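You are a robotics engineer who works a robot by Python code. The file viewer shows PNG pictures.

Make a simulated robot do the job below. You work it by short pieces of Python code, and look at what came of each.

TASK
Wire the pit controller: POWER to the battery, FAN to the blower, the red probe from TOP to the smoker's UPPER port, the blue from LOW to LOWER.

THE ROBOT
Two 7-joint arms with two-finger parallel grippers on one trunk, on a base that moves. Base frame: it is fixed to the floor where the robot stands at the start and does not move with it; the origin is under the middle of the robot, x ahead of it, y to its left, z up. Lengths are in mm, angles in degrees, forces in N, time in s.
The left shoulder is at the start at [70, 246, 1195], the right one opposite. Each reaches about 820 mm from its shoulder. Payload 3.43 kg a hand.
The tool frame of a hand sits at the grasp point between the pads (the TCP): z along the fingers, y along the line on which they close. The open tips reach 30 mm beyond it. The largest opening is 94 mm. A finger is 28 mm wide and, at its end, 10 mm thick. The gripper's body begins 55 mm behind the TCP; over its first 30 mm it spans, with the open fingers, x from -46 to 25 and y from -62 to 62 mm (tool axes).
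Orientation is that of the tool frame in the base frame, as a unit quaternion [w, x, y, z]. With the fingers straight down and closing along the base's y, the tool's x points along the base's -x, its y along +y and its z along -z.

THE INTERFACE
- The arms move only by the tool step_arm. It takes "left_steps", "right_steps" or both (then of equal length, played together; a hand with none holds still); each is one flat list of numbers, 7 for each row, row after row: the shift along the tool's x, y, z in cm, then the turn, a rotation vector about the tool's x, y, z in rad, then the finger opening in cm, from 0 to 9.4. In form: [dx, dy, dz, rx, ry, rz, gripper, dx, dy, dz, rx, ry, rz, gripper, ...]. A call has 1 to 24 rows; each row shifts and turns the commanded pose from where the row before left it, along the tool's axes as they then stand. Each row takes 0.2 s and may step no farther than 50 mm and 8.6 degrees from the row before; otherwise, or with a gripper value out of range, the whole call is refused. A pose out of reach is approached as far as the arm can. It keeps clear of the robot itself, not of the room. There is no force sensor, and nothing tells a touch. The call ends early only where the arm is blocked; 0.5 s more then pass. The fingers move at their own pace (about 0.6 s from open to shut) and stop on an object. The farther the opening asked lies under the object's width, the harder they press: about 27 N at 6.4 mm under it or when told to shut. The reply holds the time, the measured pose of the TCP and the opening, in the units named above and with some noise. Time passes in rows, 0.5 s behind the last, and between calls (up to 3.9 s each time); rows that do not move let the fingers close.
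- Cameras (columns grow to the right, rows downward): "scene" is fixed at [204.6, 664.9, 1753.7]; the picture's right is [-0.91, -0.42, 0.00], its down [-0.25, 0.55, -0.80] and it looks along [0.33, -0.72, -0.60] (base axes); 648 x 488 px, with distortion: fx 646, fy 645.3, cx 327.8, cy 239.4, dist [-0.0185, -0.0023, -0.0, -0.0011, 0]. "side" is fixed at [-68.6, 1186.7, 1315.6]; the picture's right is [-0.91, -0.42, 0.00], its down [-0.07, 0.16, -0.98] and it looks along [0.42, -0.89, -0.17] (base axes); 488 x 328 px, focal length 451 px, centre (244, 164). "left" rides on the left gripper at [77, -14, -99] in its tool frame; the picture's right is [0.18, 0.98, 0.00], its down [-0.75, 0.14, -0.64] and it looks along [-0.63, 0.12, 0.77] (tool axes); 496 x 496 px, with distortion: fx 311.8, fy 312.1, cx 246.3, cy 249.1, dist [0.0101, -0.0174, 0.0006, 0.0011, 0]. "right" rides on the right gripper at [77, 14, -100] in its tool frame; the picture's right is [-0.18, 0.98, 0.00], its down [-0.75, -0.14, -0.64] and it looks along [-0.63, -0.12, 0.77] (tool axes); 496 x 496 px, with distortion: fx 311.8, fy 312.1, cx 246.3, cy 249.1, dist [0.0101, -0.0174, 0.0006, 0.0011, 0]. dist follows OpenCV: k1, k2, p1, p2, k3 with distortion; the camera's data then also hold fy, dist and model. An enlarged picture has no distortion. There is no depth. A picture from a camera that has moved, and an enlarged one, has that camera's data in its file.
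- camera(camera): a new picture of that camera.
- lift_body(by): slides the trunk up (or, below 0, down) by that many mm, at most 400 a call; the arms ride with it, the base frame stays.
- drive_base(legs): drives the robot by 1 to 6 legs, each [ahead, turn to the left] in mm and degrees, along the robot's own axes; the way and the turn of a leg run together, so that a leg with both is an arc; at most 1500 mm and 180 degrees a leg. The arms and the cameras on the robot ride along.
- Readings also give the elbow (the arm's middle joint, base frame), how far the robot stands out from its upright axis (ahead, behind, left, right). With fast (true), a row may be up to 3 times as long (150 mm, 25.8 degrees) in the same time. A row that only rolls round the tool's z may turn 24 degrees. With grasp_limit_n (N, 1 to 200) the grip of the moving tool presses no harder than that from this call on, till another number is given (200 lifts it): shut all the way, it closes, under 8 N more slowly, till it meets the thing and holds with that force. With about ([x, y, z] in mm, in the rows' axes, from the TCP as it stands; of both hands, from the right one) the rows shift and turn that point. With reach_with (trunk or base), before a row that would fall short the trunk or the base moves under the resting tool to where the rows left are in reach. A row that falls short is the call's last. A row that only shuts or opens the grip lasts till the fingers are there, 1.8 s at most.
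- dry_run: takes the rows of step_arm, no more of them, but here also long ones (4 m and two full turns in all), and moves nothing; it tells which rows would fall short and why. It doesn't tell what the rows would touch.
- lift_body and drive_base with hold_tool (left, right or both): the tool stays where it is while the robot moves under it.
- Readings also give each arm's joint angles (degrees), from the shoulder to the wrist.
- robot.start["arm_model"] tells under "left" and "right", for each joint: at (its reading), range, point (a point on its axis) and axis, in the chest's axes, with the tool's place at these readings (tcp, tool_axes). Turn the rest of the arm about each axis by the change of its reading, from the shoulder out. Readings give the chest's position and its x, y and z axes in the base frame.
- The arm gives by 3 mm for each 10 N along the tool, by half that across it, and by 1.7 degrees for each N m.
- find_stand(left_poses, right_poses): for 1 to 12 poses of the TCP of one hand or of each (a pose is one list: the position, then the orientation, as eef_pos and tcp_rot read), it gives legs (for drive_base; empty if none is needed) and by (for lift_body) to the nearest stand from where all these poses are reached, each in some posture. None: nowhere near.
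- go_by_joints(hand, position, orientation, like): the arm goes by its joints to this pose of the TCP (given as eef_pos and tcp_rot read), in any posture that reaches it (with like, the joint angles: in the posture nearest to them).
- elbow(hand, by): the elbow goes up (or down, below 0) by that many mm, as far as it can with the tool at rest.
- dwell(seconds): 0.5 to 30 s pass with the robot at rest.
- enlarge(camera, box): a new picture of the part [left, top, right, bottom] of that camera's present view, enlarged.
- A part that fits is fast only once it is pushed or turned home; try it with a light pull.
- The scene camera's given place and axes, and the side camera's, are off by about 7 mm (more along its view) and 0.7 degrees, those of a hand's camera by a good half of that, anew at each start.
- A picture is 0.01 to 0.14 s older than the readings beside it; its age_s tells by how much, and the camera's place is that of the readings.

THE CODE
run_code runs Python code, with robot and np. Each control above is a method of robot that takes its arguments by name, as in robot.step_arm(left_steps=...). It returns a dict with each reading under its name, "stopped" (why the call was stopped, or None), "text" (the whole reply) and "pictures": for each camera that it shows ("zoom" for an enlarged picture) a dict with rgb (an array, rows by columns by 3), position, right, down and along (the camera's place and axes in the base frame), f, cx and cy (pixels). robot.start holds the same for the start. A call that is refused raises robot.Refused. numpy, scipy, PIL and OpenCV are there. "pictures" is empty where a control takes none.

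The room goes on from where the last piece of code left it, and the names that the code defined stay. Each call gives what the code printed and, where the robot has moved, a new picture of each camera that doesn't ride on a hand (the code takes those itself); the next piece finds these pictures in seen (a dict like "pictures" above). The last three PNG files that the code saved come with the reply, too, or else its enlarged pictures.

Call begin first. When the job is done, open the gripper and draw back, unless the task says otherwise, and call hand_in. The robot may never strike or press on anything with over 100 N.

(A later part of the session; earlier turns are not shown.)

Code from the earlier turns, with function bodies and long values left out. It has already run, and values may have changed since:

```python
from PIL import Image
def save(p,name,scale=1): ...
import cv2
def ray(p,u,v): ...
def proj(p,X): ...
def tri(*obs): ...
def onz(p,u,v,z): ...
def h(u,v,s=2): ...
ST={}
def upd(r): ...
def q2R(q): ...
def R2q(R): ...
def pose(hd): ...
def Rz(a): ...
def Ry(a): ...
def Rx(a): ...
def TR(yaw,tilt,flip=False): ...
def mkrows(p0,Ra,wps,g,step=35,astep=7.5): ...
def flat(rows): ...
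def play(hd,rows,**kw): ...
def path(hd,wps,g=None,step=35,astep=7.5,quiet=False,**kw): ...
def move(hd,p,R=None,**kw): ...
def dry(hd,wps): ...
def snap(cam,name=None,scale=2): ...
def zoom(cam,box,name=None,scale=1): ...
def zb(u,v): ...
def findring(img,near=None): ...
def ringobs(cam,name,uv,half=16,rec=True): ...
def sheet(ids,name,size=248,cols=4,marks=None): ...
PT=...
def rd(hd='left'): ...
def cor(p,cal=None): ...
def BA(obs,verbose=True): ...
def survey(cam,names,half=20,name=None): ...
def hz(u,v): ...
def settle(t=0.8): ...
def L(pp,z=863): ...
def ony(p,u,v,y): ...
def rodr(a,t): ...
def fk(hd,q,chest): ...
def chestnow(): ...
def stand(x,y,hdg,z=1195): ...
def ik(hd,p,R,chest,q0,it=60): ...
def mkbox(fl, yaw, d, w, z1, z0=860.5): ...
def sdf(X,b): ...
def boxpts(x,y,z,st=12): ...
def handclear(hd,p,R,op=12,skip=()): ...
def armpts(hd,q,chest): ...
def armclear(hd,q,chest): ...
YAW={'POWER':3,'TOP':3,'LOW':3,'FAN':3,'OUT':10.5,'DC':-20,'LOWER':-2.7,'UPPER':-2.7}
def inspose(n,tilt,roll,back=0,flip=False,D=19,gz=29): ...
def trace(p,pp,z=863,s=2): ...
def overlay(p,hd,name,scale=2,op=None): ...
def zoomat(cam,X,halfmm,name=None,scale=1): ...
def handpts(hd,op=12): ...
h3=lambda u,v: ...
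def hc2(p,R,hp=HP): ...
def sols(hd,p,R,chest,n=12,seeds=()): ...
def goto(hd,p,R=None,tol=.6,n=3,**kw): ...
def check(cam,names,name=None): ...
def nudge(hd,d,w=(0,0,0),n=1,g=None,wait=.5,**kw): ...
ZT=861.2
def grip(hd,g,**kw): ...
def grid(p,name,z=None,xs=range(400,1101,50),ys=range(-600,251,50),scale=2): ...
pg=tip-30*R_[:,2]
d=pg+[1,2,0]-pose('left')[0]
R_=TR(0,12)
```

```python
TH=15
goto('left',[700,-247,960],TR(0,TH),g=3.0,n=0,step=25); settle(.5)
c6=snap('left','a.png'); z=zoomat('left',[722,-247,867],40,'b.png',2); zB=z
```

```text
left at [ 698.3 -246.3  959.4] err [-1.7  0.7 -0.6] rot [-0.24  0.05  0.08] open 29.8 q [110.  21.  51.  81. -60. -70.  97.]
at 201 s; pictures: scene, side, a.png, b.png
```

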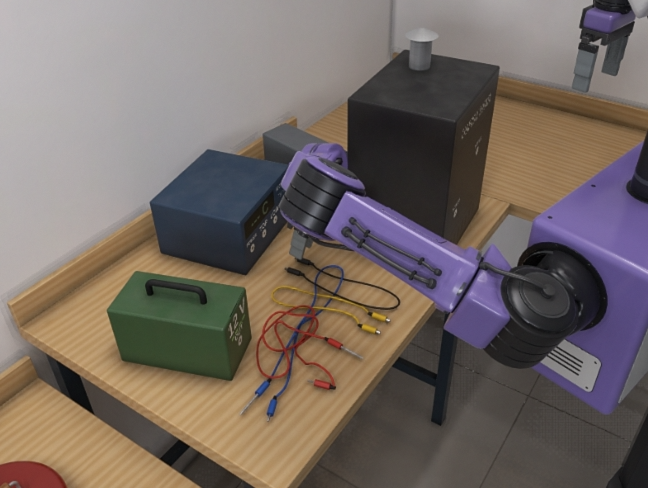

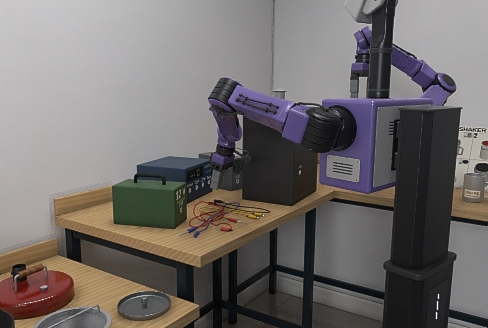

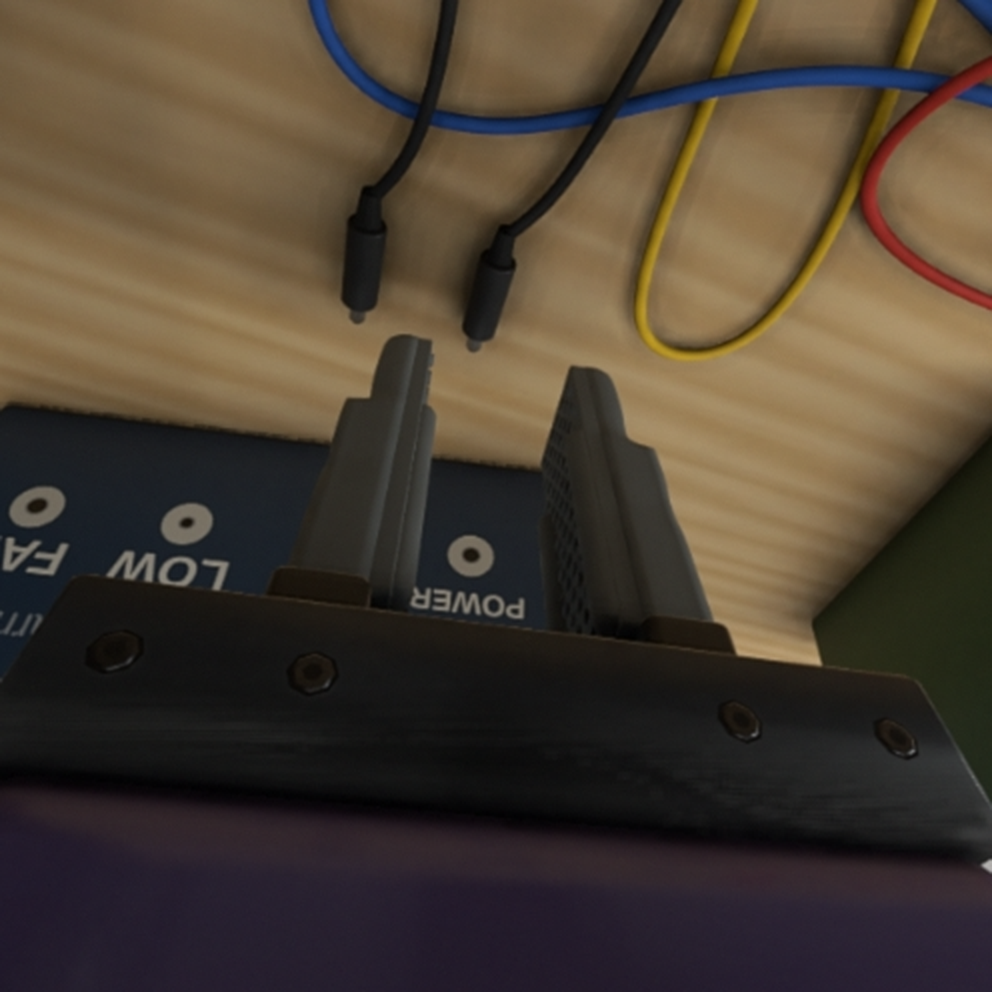

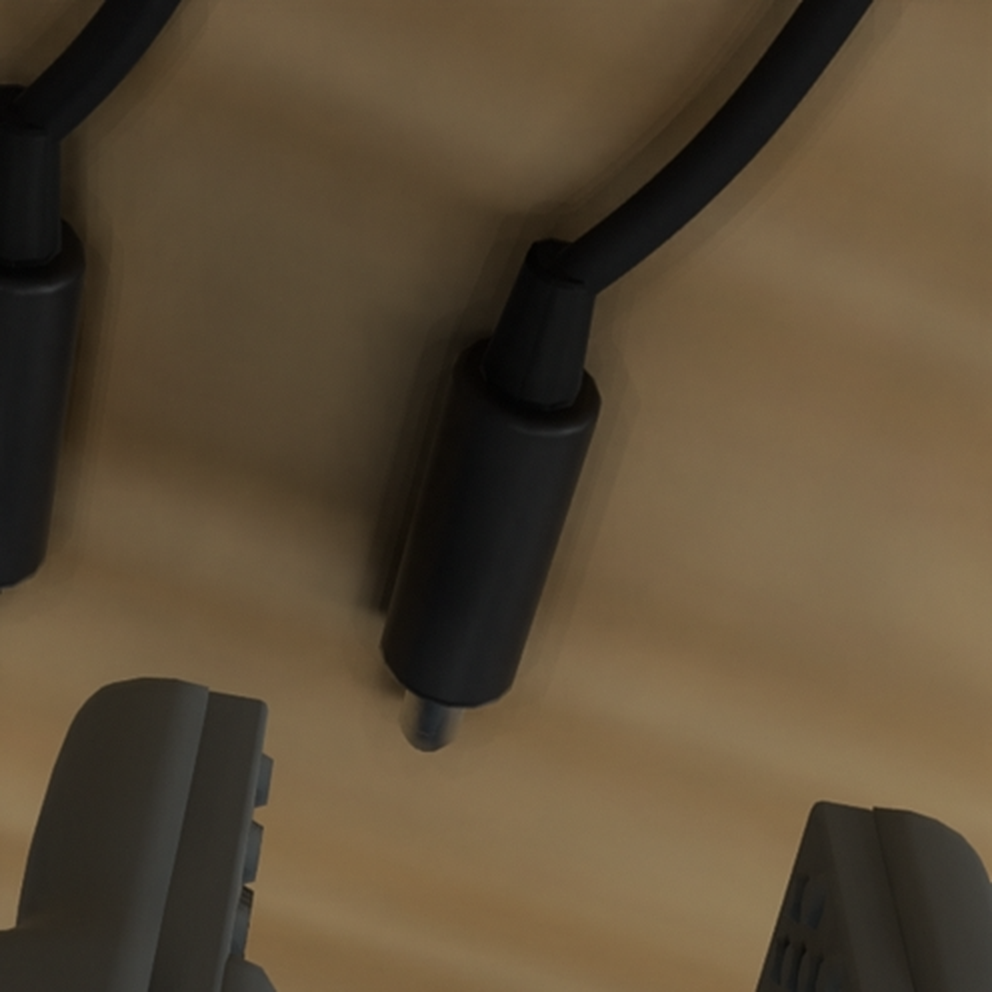

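```python
KIND={'barrel':(9.5,2.75),'jack':(14,1.75),'probe':(50,2.0)}
def circ(c,a,r,n=40):
    a=a/np.linalg.norm(a); u=np.cross(a,[0,0,1.]); 
    if np.linalg.norm(u)<1e-3: u=np.array([1.,0,0])
    u/=np.linalg.norm(u); v=np.cross(a,u); t=np.linspace(0,2*np.pi,n)
    return c+r*(np.outer(np.cos(t),u)+np.outer(np.sin(t),v))
def canvas(p,scale=2,gamma=1):
    im=np.asarray(p['rgb']).astype(np.uint8)
    if gamma!=1: im=(255*(im/255.)**gamma).astype(np.uint8)
    return cv2.resize(im,None,fx=scale,fy=scale,interpolation=cv2.INTER_CUBIC)
def line(im,q,X,col,scale=2):
    uv=(np.atleast_2d(proj(q,X))+.5)*scale-.5
    cv2.polylines(im,[(uv*16).astype(np.int32)],False,col,1,cv2.LINE_AA,4)
def drawplug(im,q,sh,a,kind,scale=2,col=(0,255,0)):
    L,r=KIND[kind]
    for s_,rr in((0,6),(-30,6),(-40,3),(L-r,r)): line(im,q,circ(sh+a*s_,a,rr),col,scale)
    for s0,s1,rr in((0,-30,6),(0,L-r,r)):
        n=np.cross(a,sh-q['position']); n/=np.linalg.norm(n)
        for sg in(-1,1): line(im,q,np.array([sh+a*s0+n*rr*sg,sh+a*s1+n*rr*sg]),col,scale)
    d=sh+a*(L-r)-q['position']; line(im,q,circ(sh+a*(L-r),d,r),(255,255,0),scale)
def plugfrom(p,rear,front,kind,name=None,s=2,z=None):
    q=cor(p); z=ZT+6 if z is None else z
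    A_=onz(q,*h(*rear,s),z); B_=onz(q,*h(*front,s),z); a=B_-A_; L=np.linalg.norm(a); a/=L
    sh=(A_+B_)/2+15*a; yaw=np.degrees(np.arctan2(a[1],a[0])); print('shoulder',sh,'yaw',round(yaw,1),'len',round(L,1))
    if name:
        im=canvas(p,2,.7); drawplug(im,q,sh,a,kind); Image.fromarray(im).save(name)
    return sh,a,yaw
sh,a,yaw=plugfrom(zB,(529,387),(446,662),'barrel','a.png')
```

```text
shoulder [ 740.37 -248.22  867.2 ] yaw -3.6 len 27.7
at 201 s; pictures: a.png
```

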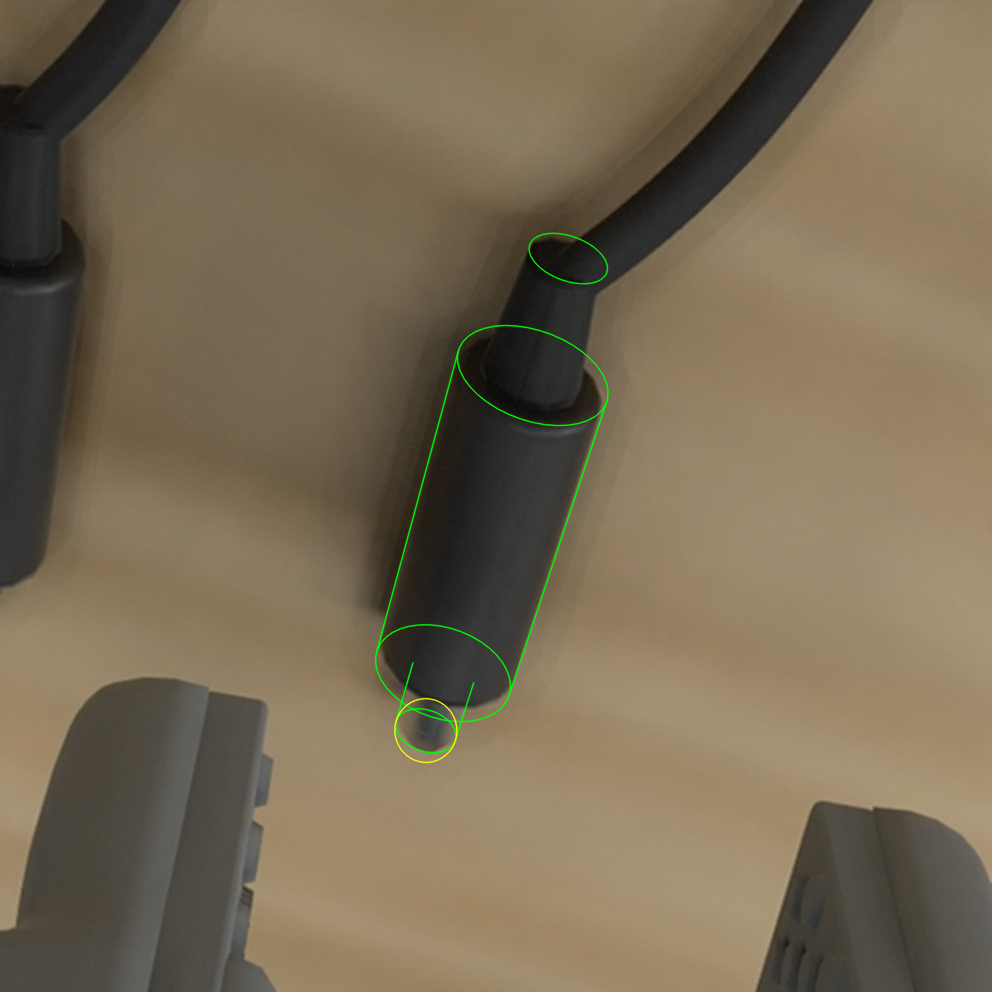

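```python
BL=28
KIND['barrel']=(10,2.75)
def drawplug(im,q,sh,a,kind,scale=2,col=(0,255,0)):
    L,r=KIND[kind]
    for s_,rr in((0,6),(-BL,6),(-BL-10,2.7),(L-r,r)): line(im,q,circ(sh+a*s_,a,rr),col,scale)
    for s0,s1,rr in((0,-BL,6),(0,L-r,r)):
        n=np.cross(a,sh-q['position']); n/=np.linalg.norm(n)
        for sg in(-1,1): line(im,q,np.array([sh+a*s0+n*rr*sg,sh+a*s1+n*rr*sg]),col,scale)
    d=sh+a*(L-r)-q['position']; line(im,q,circ(sh+a*(L-r),d,r),(255,255,0),scale)
def plugfrom(p,rear,front,kind,name=None,s=2,z=None):
    q=cor(p); z=ZT+6 if z is None else z
    A_=onz(q,*h(*rear,s),z); B_=onz(q,*h(*front,s),z); a=B_-A_; L=np.linalg.norm(a); a/=L
    sh=(A_+B_)/2+BL/2*a; yaw=np.degrees(np.arctan2(a[1],a[0])); print('shoulder',sh,'yaw',round(yaw,1),'len',round(L,1))
    if name:
        im=canvas(p,2,.7); drawplug(im,q,sh,a,kind); Image.fromarray(im).save(name)
    return sh,a,yaw
sh,a,yaw=plugfrom(zB,(529,387),(446,662),'barrel')
def grasppose(sh,a,yaw,tilt,D,flip=False):
    R=TR(yaw,tilt,flip); tip=sh-a*D; tip[2]=ZT+14*abs(np.sin(np.radians(tilt)))+.2
    return tip-30*R[:,2],R
pg,Rg=grasppose(sh,a,yaw,TH,17)
goto('left',pg+[0,0,14],Rg,g=2.6,n=2,tol=1,step=15)
def descend(hd,pg):
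    nudge(hd,pg+[0,0,3]-pose(hd)[0],n=3)
    nudge(hd,(pg-pose(hd)[0])*[.6,.6,1]+[0,0,-.7],n=2); print('down',pose(hd)[0]-pg)
descend('left',pg)
zoomat('left',sh-14*a,35,'a.png',2)
```

```text
shoulder [ 739.37 -248.16  867.2 ] yaw -3.6 len 27.7
left at [ 714.9 -246.9  907.6] err [ 0.24 -0.29 -0.4 ] rot [ 0.16  0.28 -0.21] open 25.9 q [102.  20.  52.  74. -65. -66.  89.]
down [0.24 0.01 0.4 ]
at 208 s; pictures: scene, side, a.png
```

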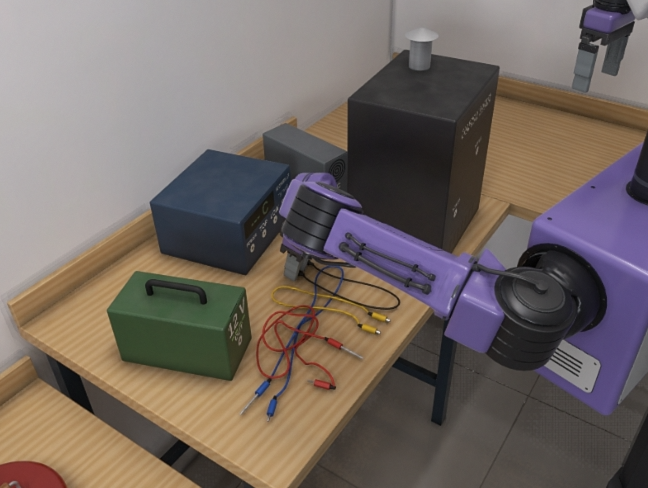

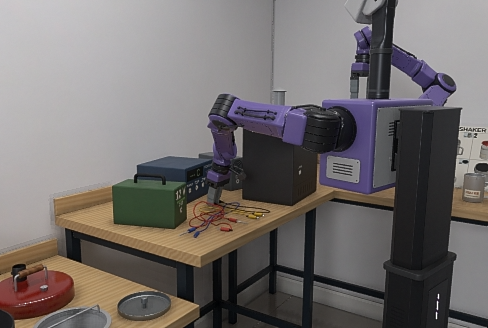

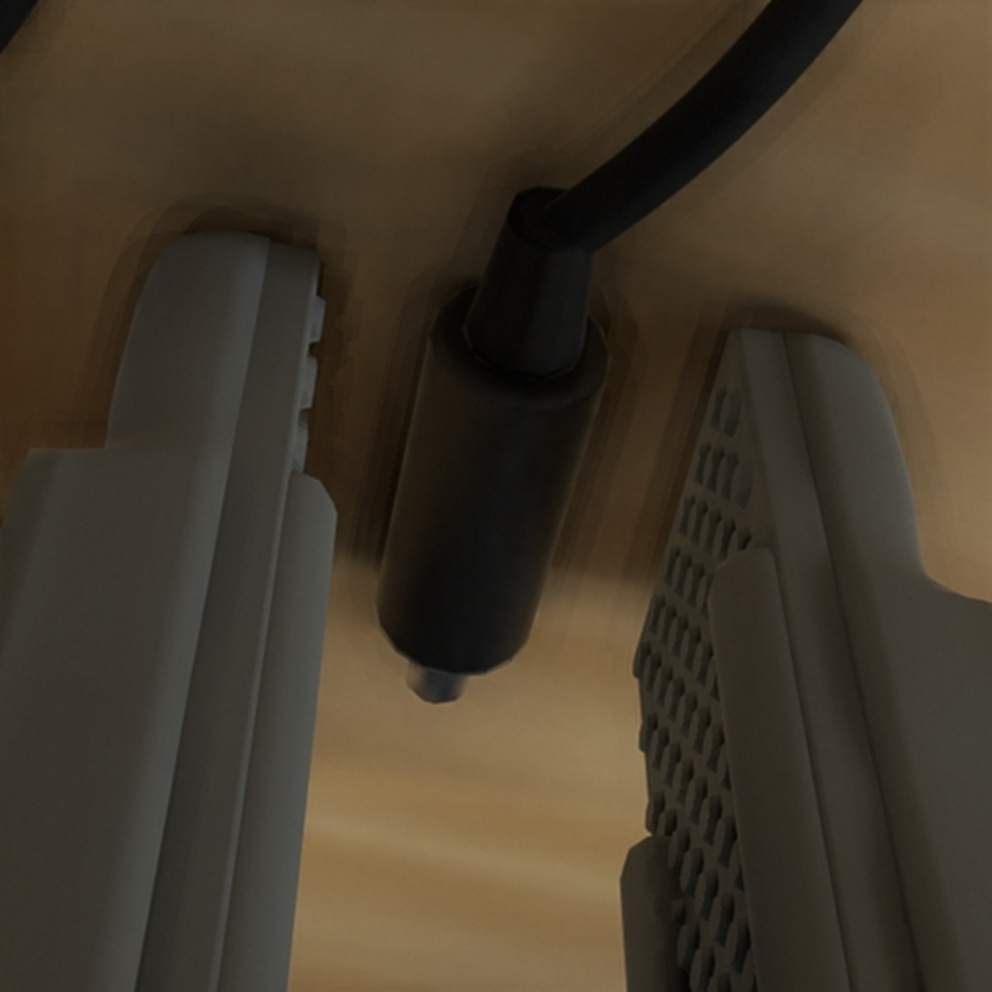

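```python
nudge('left',[0,0,-1.5]); print(pose('left')[0]-pg)
grip('left',0,grasp_limit_n=200)
P_,R_=pose('left'); 
HELD={'sh':R_.T@(sh-P_),'a':R_.T@a,'kind':'barrel'}; HELD['sh'][1]=0; HELD['a'][1]=0; print(HELD)
nudge('left',[0,0,40],n=5)
def heldnow(hd):
    P_,R_=pose(hd); a=R_@HELD['a']; return P_+R_@HELD['sh'],a/np.linalg.norm(a)
def showheld(hd,cam,name,half=30,gamma=.7,ring=None,scale=2):
    s_,a_=heldnow(hd); z=zoomat(cam,s_-5*a_,half); im=canvas(z,scale,gamma); drawplug(im,cor(z),s_,a_,HELD['kind'],scale)
    if ring:
        ar=Rz(YAW[ring])[:,0]
        for rr in(9,3): line(im,cor(z),circ(PT[ring],ar,rr),(255,0,255),scale)
    Image.fromarray(im).save(name); return z
showheld('left','left','a.png'); showheld('left','scene','b.png',40); showheld('left','side','c.png',50,scale=3)
print(ST['left_opening'])
```

```text
[ 0.64 -1.09 -1.7 ]
opening 10.7 [ 715.2 -248.   892.3]
{'sh': array([-16.97,   0.  ,  30.41]), 'a': array([-0.97,  0.  ,  0.25]), 'kind': 'barrel'}
10.7
at 212 s; pictures: scene, side, a.png, b.png, c.png
```

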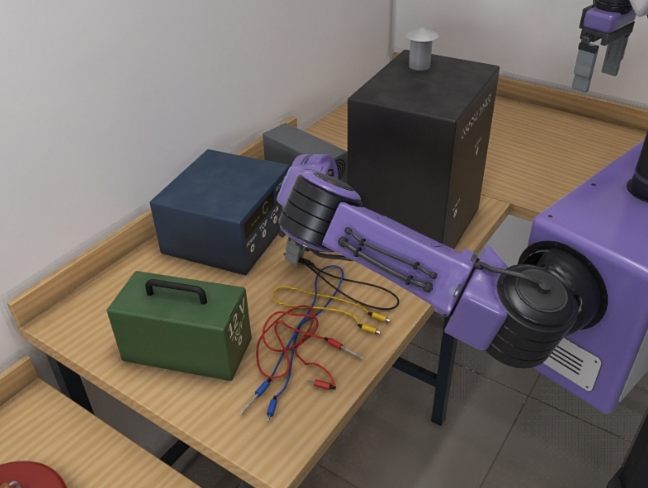

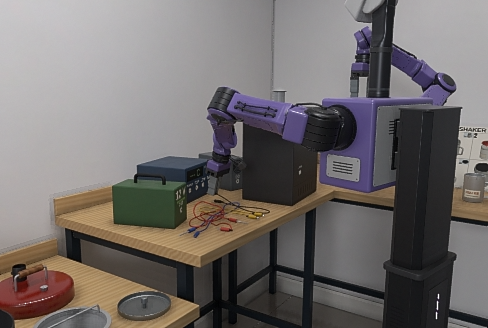

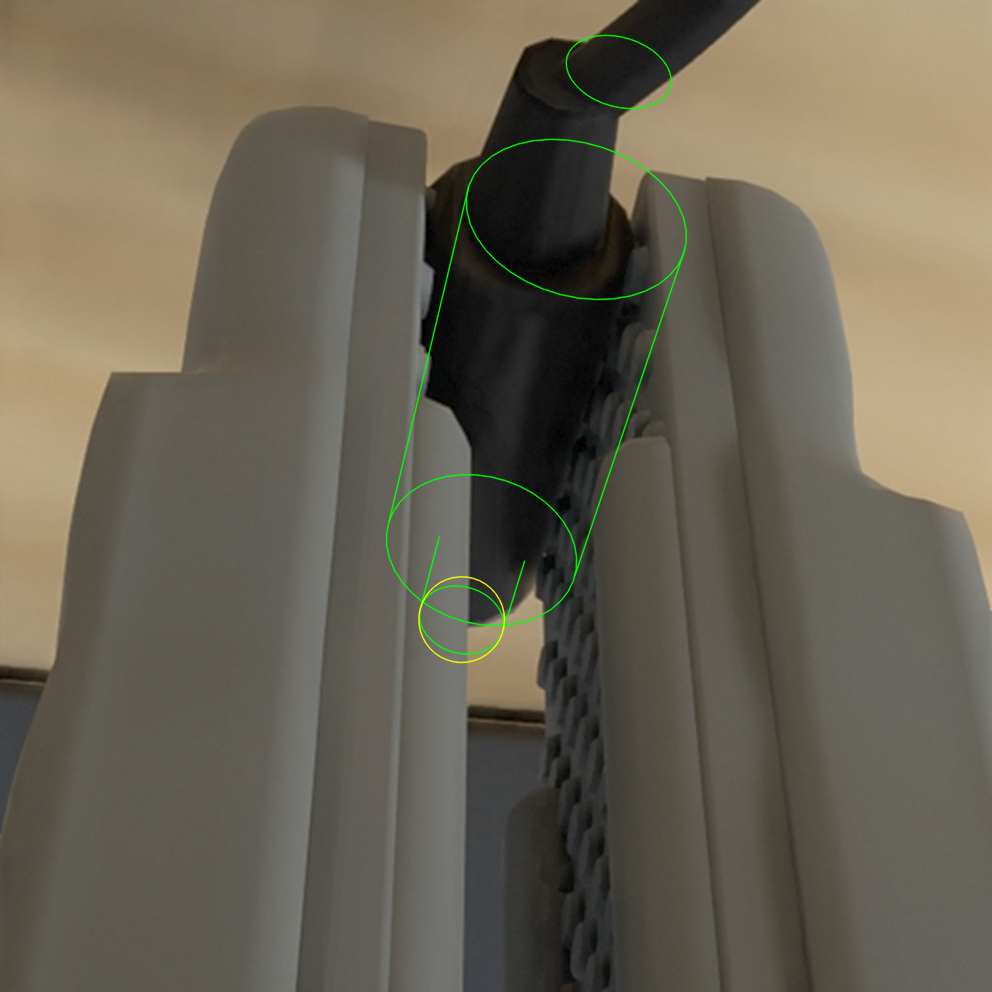

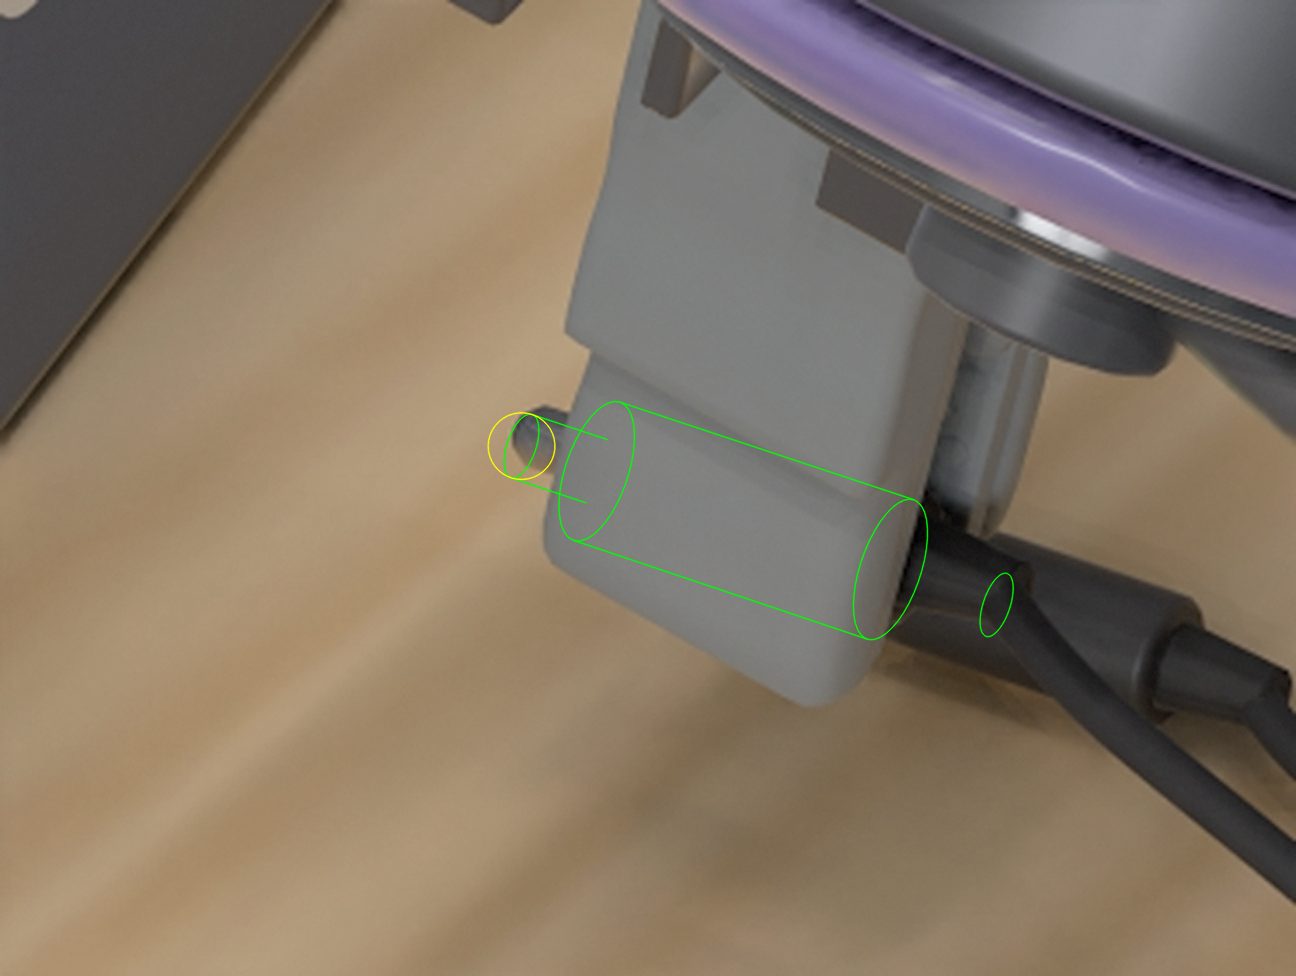

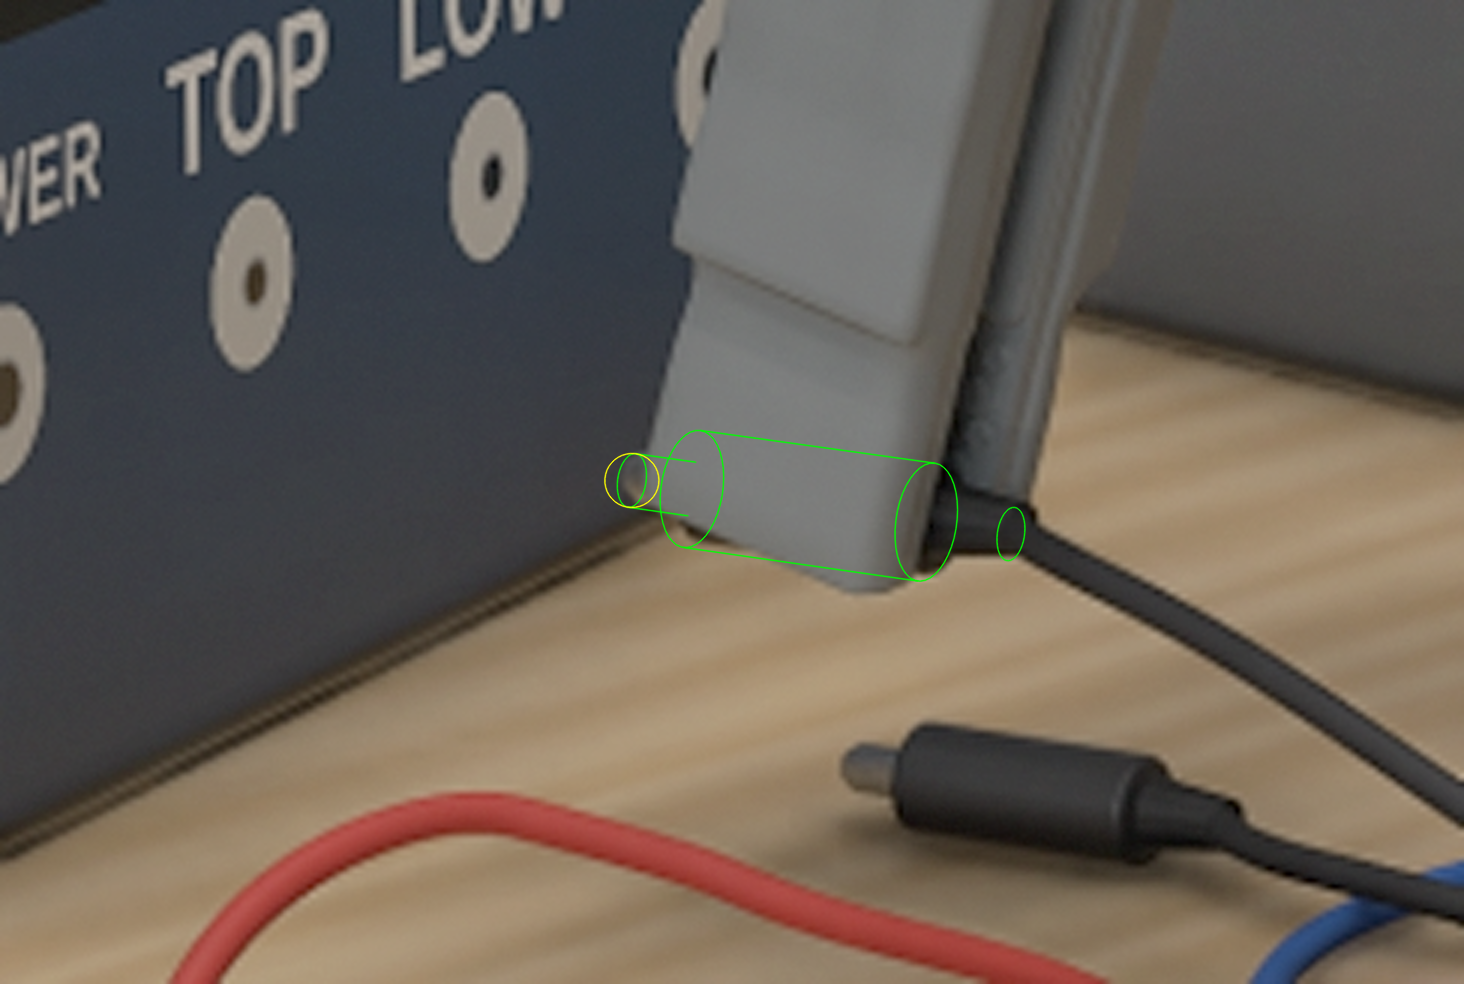

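```python
HELD['sh'][1]=-2.4
R_=TR(0,TH)
dry('left',[([620,-235,1080],R_),([540,-215,1220],R_),([520,-205,1320],R_)])
path('left',[([620,-235,1080],R_),([540,-215,1220],R_)],step=15); settle()
zoom('side',[190,130,300,235],'a.png',2)
path('left',[([525,-210,1275],R_)],step=10); settle()
zoom('side',[190,130,300,235],'b.png',2); print(ST['left_joint angles'])
```

```text
every row is in reach
left at [ 539.8 -216.3 1220.7] err [-0.2 -1.3  0.7] rot err [ 0.01 -0.17 -0.11] open 10.7
left at [ 526.  -209.  1274.4] err [ 1.   1.  -0.6] rot err [ 0.01 -0.06 -0.11] open 10.7
[154.2, 28.7, 60.9, 100.8, -17.0, -107.0, 114.1]
at 221 s; pictures: scene, side, a.png, b.png
```

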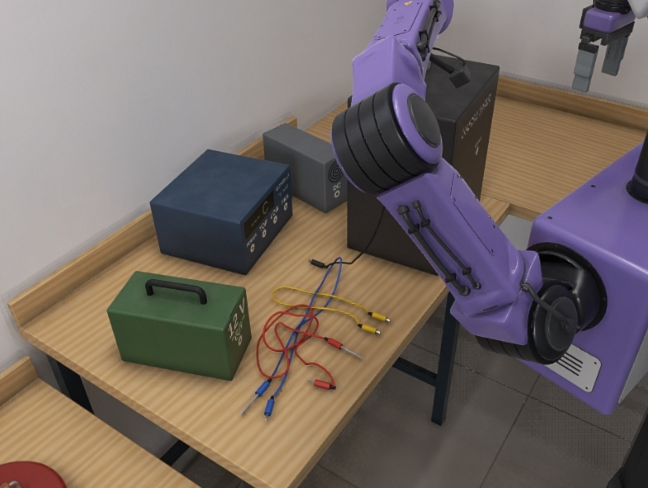

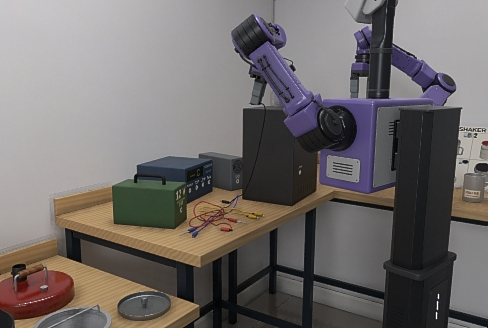

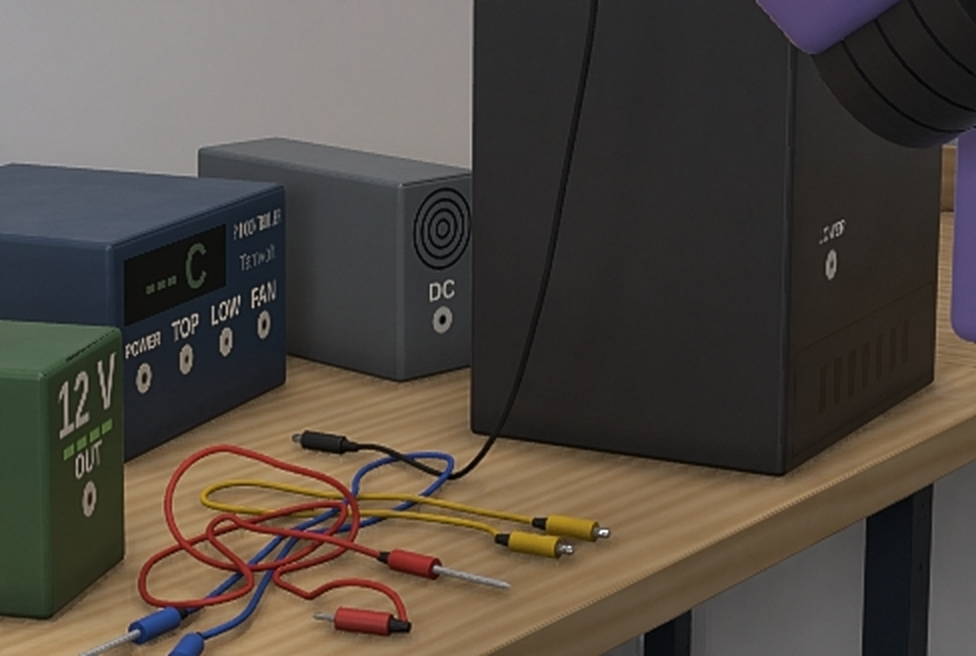

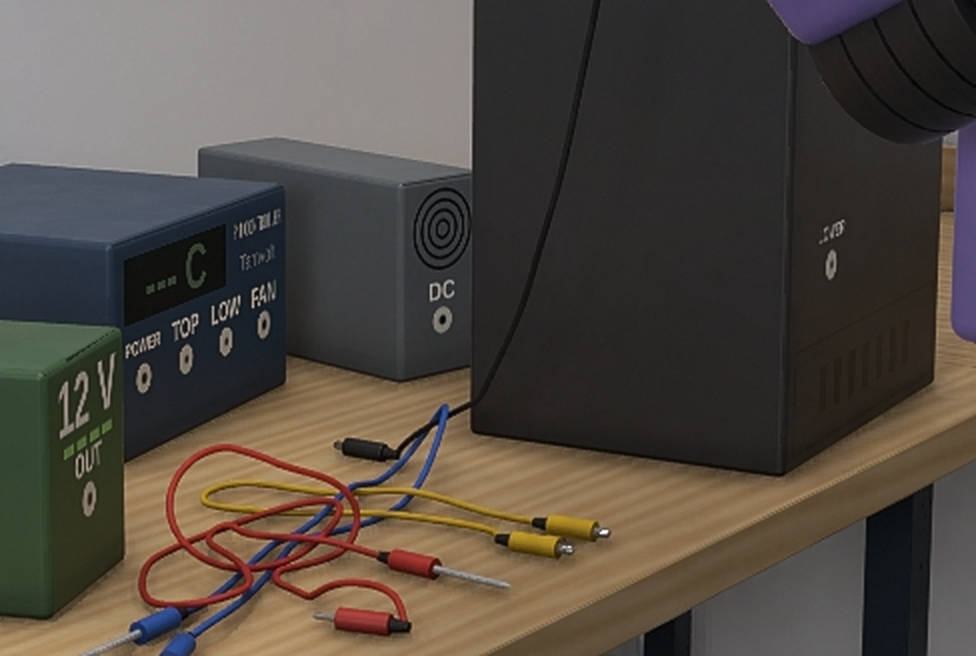

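```python
path('left',[([505,-215,1315],R_)],step=8); settle()
zoom('side',[200,160,290,235],'a.png',2)
path('left',[([495,-220,1345],R_)],step=8); settle()
zoom('side',[200,160,290,235],'b.png',2); zoom('scene',[270,200,420,340],'c.png',1.5); print(ST['left_joint angles'])
```

```text
left at [ 504.9 -213.2 1315.7] err [-0.1  1.8  0.7] rot err [-0.21  0.41 -0.14] open 10.7
left at [ 494.8 -221.  1346.2] err [-0.2 -1.   1.2] rot err [ 0.08 -0.17  0.24] open 10.7
[157.6, 23.3, 65.7, 90.3, -4.4, -120.2, 120.1]
at 226 s; pictures: scene, side, a.png, b.png, c.png
```

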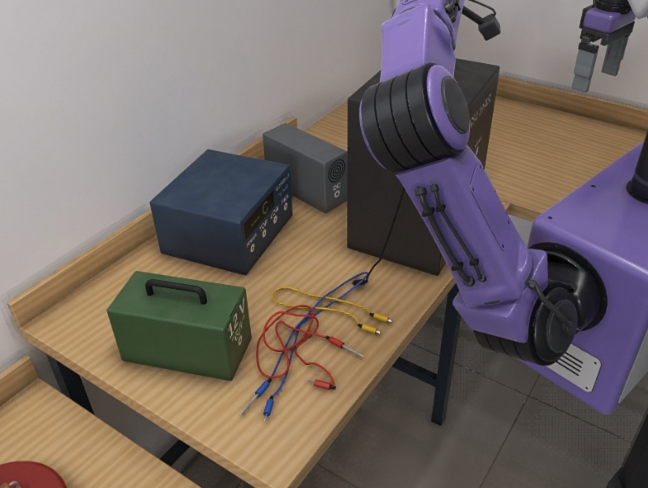

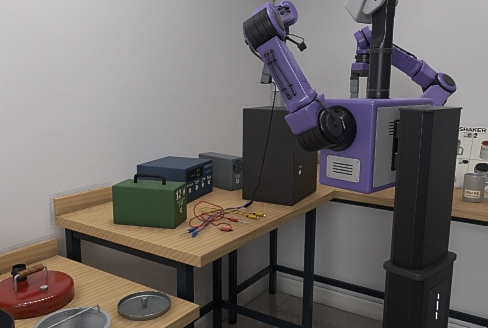

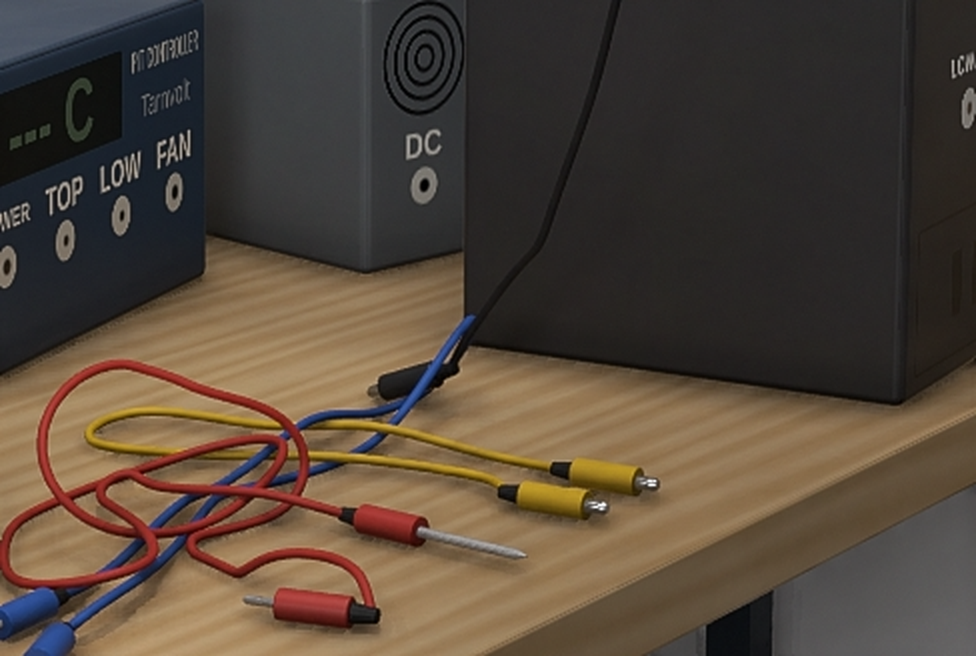

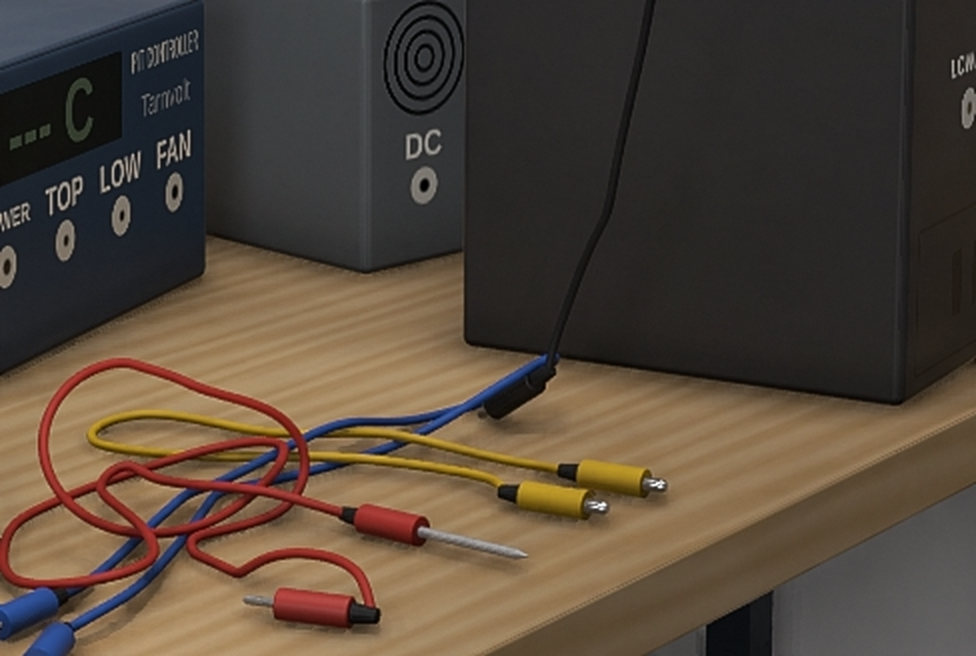

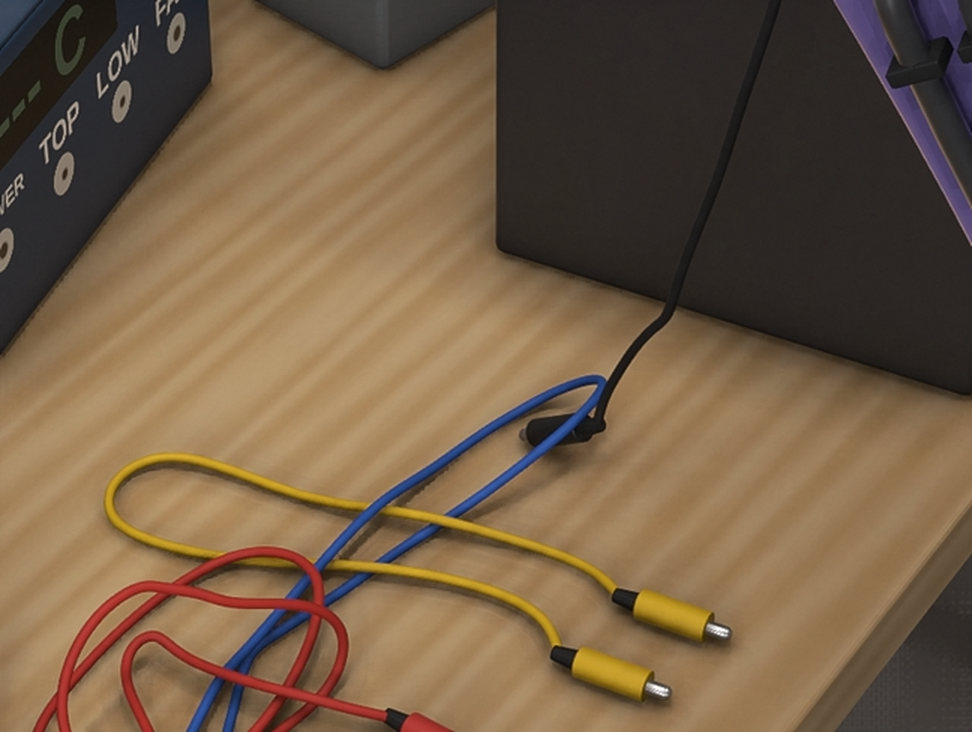

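```python
dry('left',[([490,-225,1395],R_)])
path('left',[([490,-225,1392],R_)],step=8); settle(1.5)
zoom('side',[200,160,290,235],'b.png',2); zoom('scene',[270,200,420,340],'c.png',1.5); print(ST['left_joint angles'])
```

```text
every row is in reach
left at [ 490.3 -225.5 1392.4] err [ 0.3 -0.5  0.4] rot err [ 0.08 -0.17  0.24] open 10.7
[160.0, 18.4, 65.1, 80.0, 4.0, -128.7, 120.9]
at 230 s; pictures: scene, side, b.png, c.png
```

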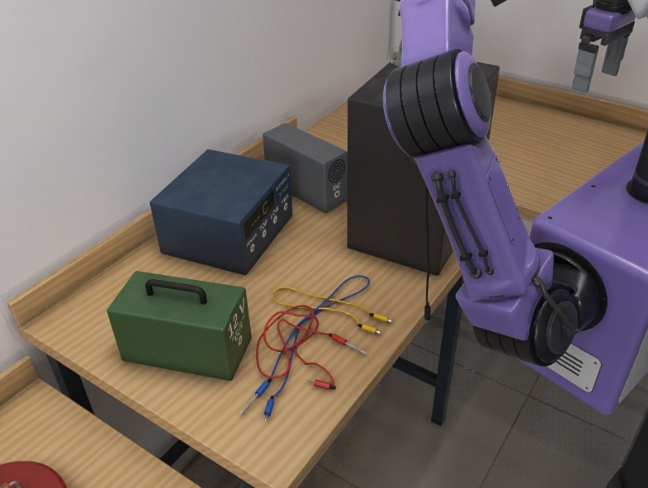

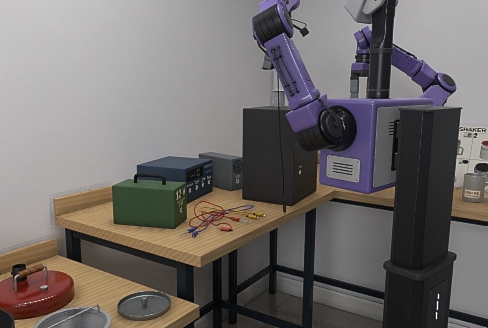

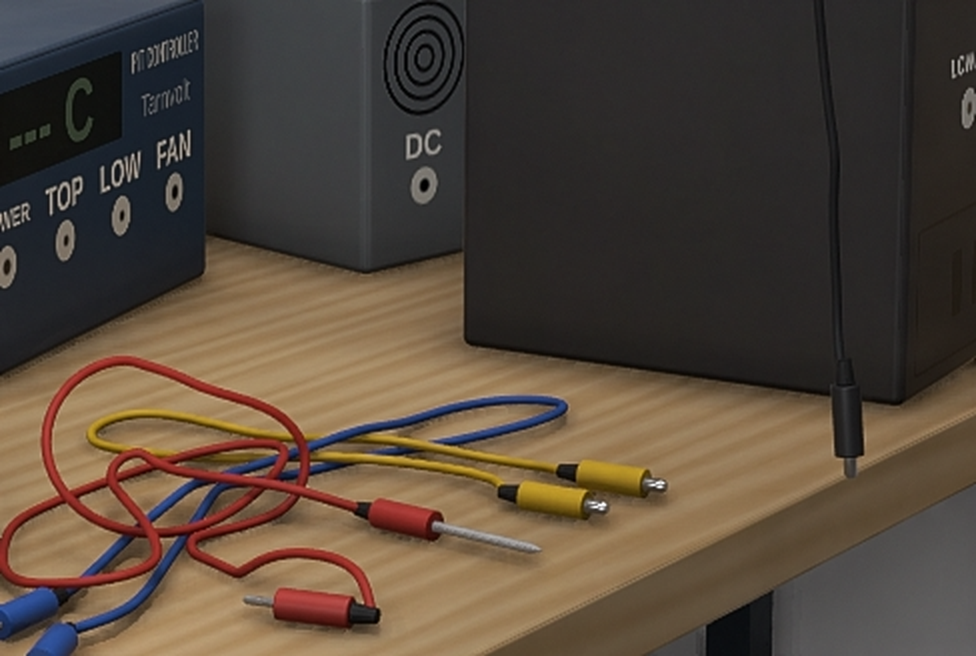

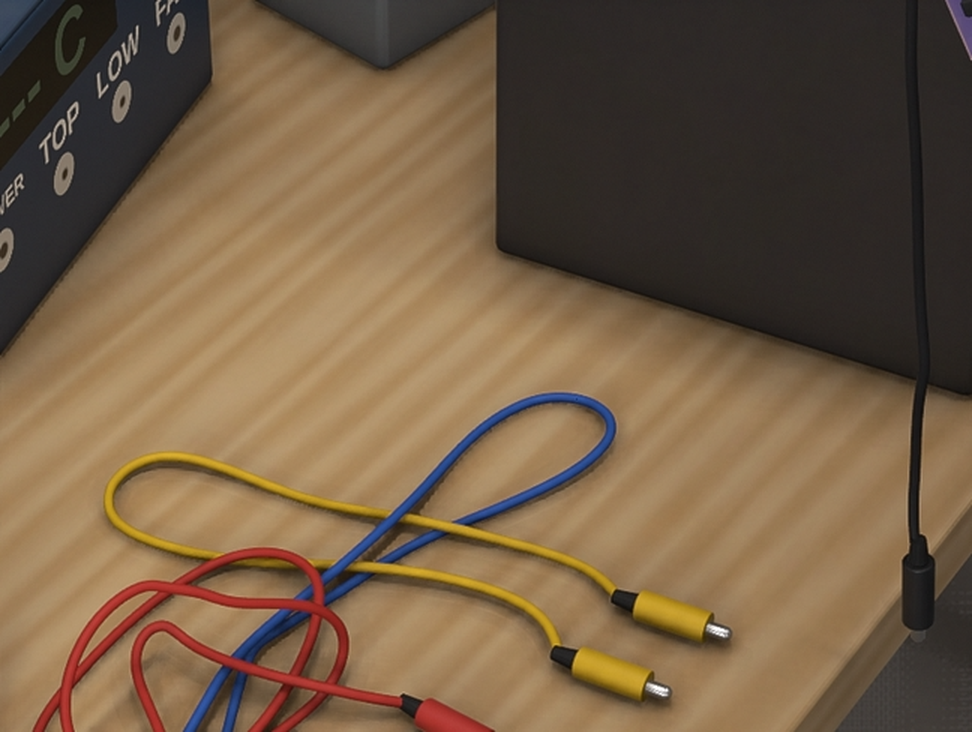

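```python
upd(robot.lift_body(by=30)); settle(6)
a_=zoom('side',[230,160,320,235],'a.png',2); b_=zoom('scene',[320,230,470,350],'b.png',1.5)
print(heldnow('left'),ST['trunk travel left (down, up)'])
```

```text
(array([ 515.25, -228.36, 1395.89]), array([1.  , 0.  , 0.01])) [-805.0, 35.0]
at 240 s; pictures: scene, side, a.png, b.png
```

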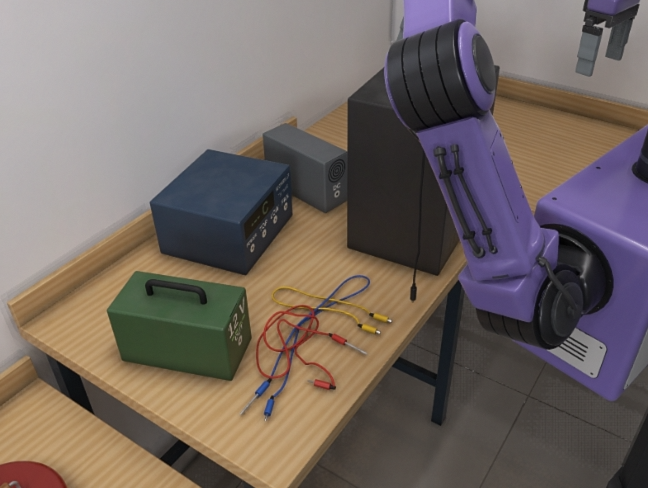

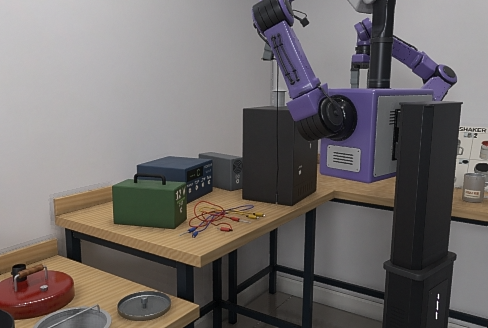

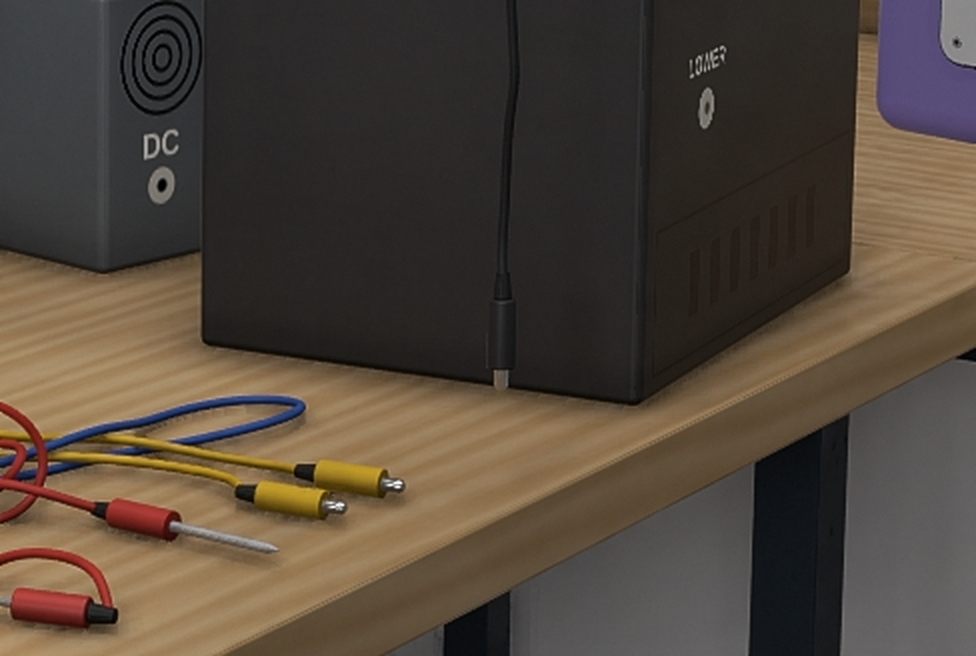

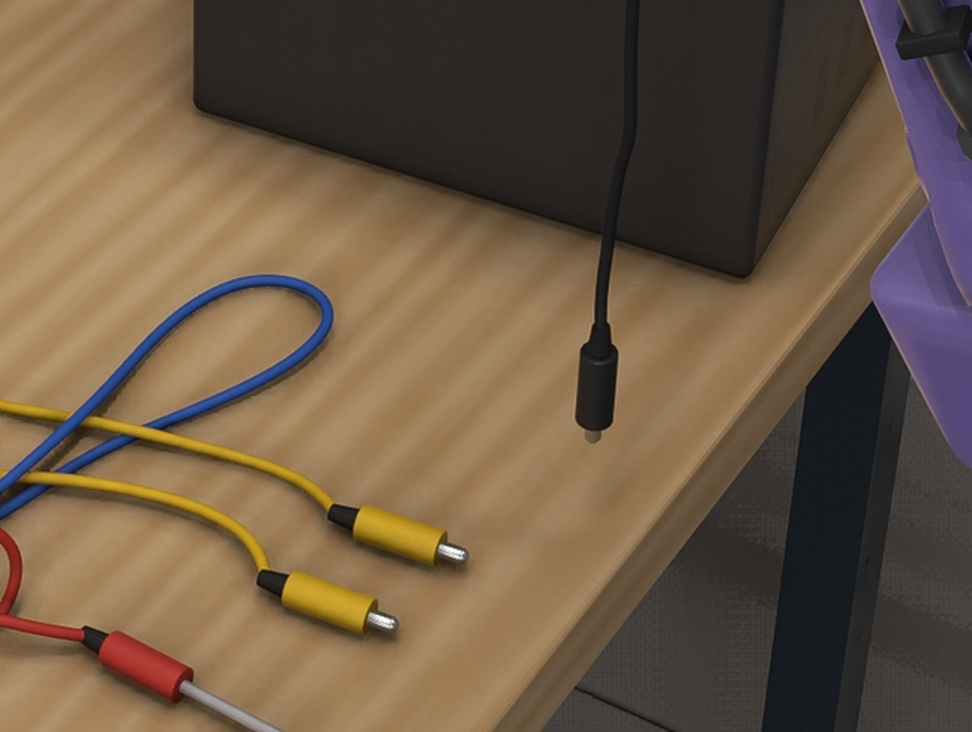

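```python
print(ony(cor(a_),*h(500,389),-228), ony(cor(b_),*h(593,443,1.5),-228))
upd(robot.lift_body(by=30)); print(pose('left')[0])
for tl in(15,25,35):
    for x in(680,710,740):
        print(tl,x,end=' '); p_,R__=pose('left'); r=robot.dry_run(left_steps=flat(mkrows(p_,R__,[([x,-285,1400],TR(0,tl))],0,1e4,170))); print(r['text'][:100])
```

```text
[ 456.92 -228.    901.94] [ 455.24 -228.    897.05]
[ 491.6 -226.5 1451.9]
15 680 every row is in reach
15 710 left hand would fall short: row 1 (row 1: the arm is stretched; short by 13.0 mm and 0.0 degrees; no
15 740 left hand would fall short: row 1 (row 1: the arm is stretched; short by 45.0 mm and 0.0 degrees; no
25 680 every row is in reach
25 710 every row is in reach
25 740 left hand would fall short: row 1 (row 1: the arm is stretched; short by 4.0 mm and 0.0 degrees; no 
35 680 every row is in reach
35 710 every row is in reach
35 740 every row is in reach
at 241 s; pictures: scene, side
```

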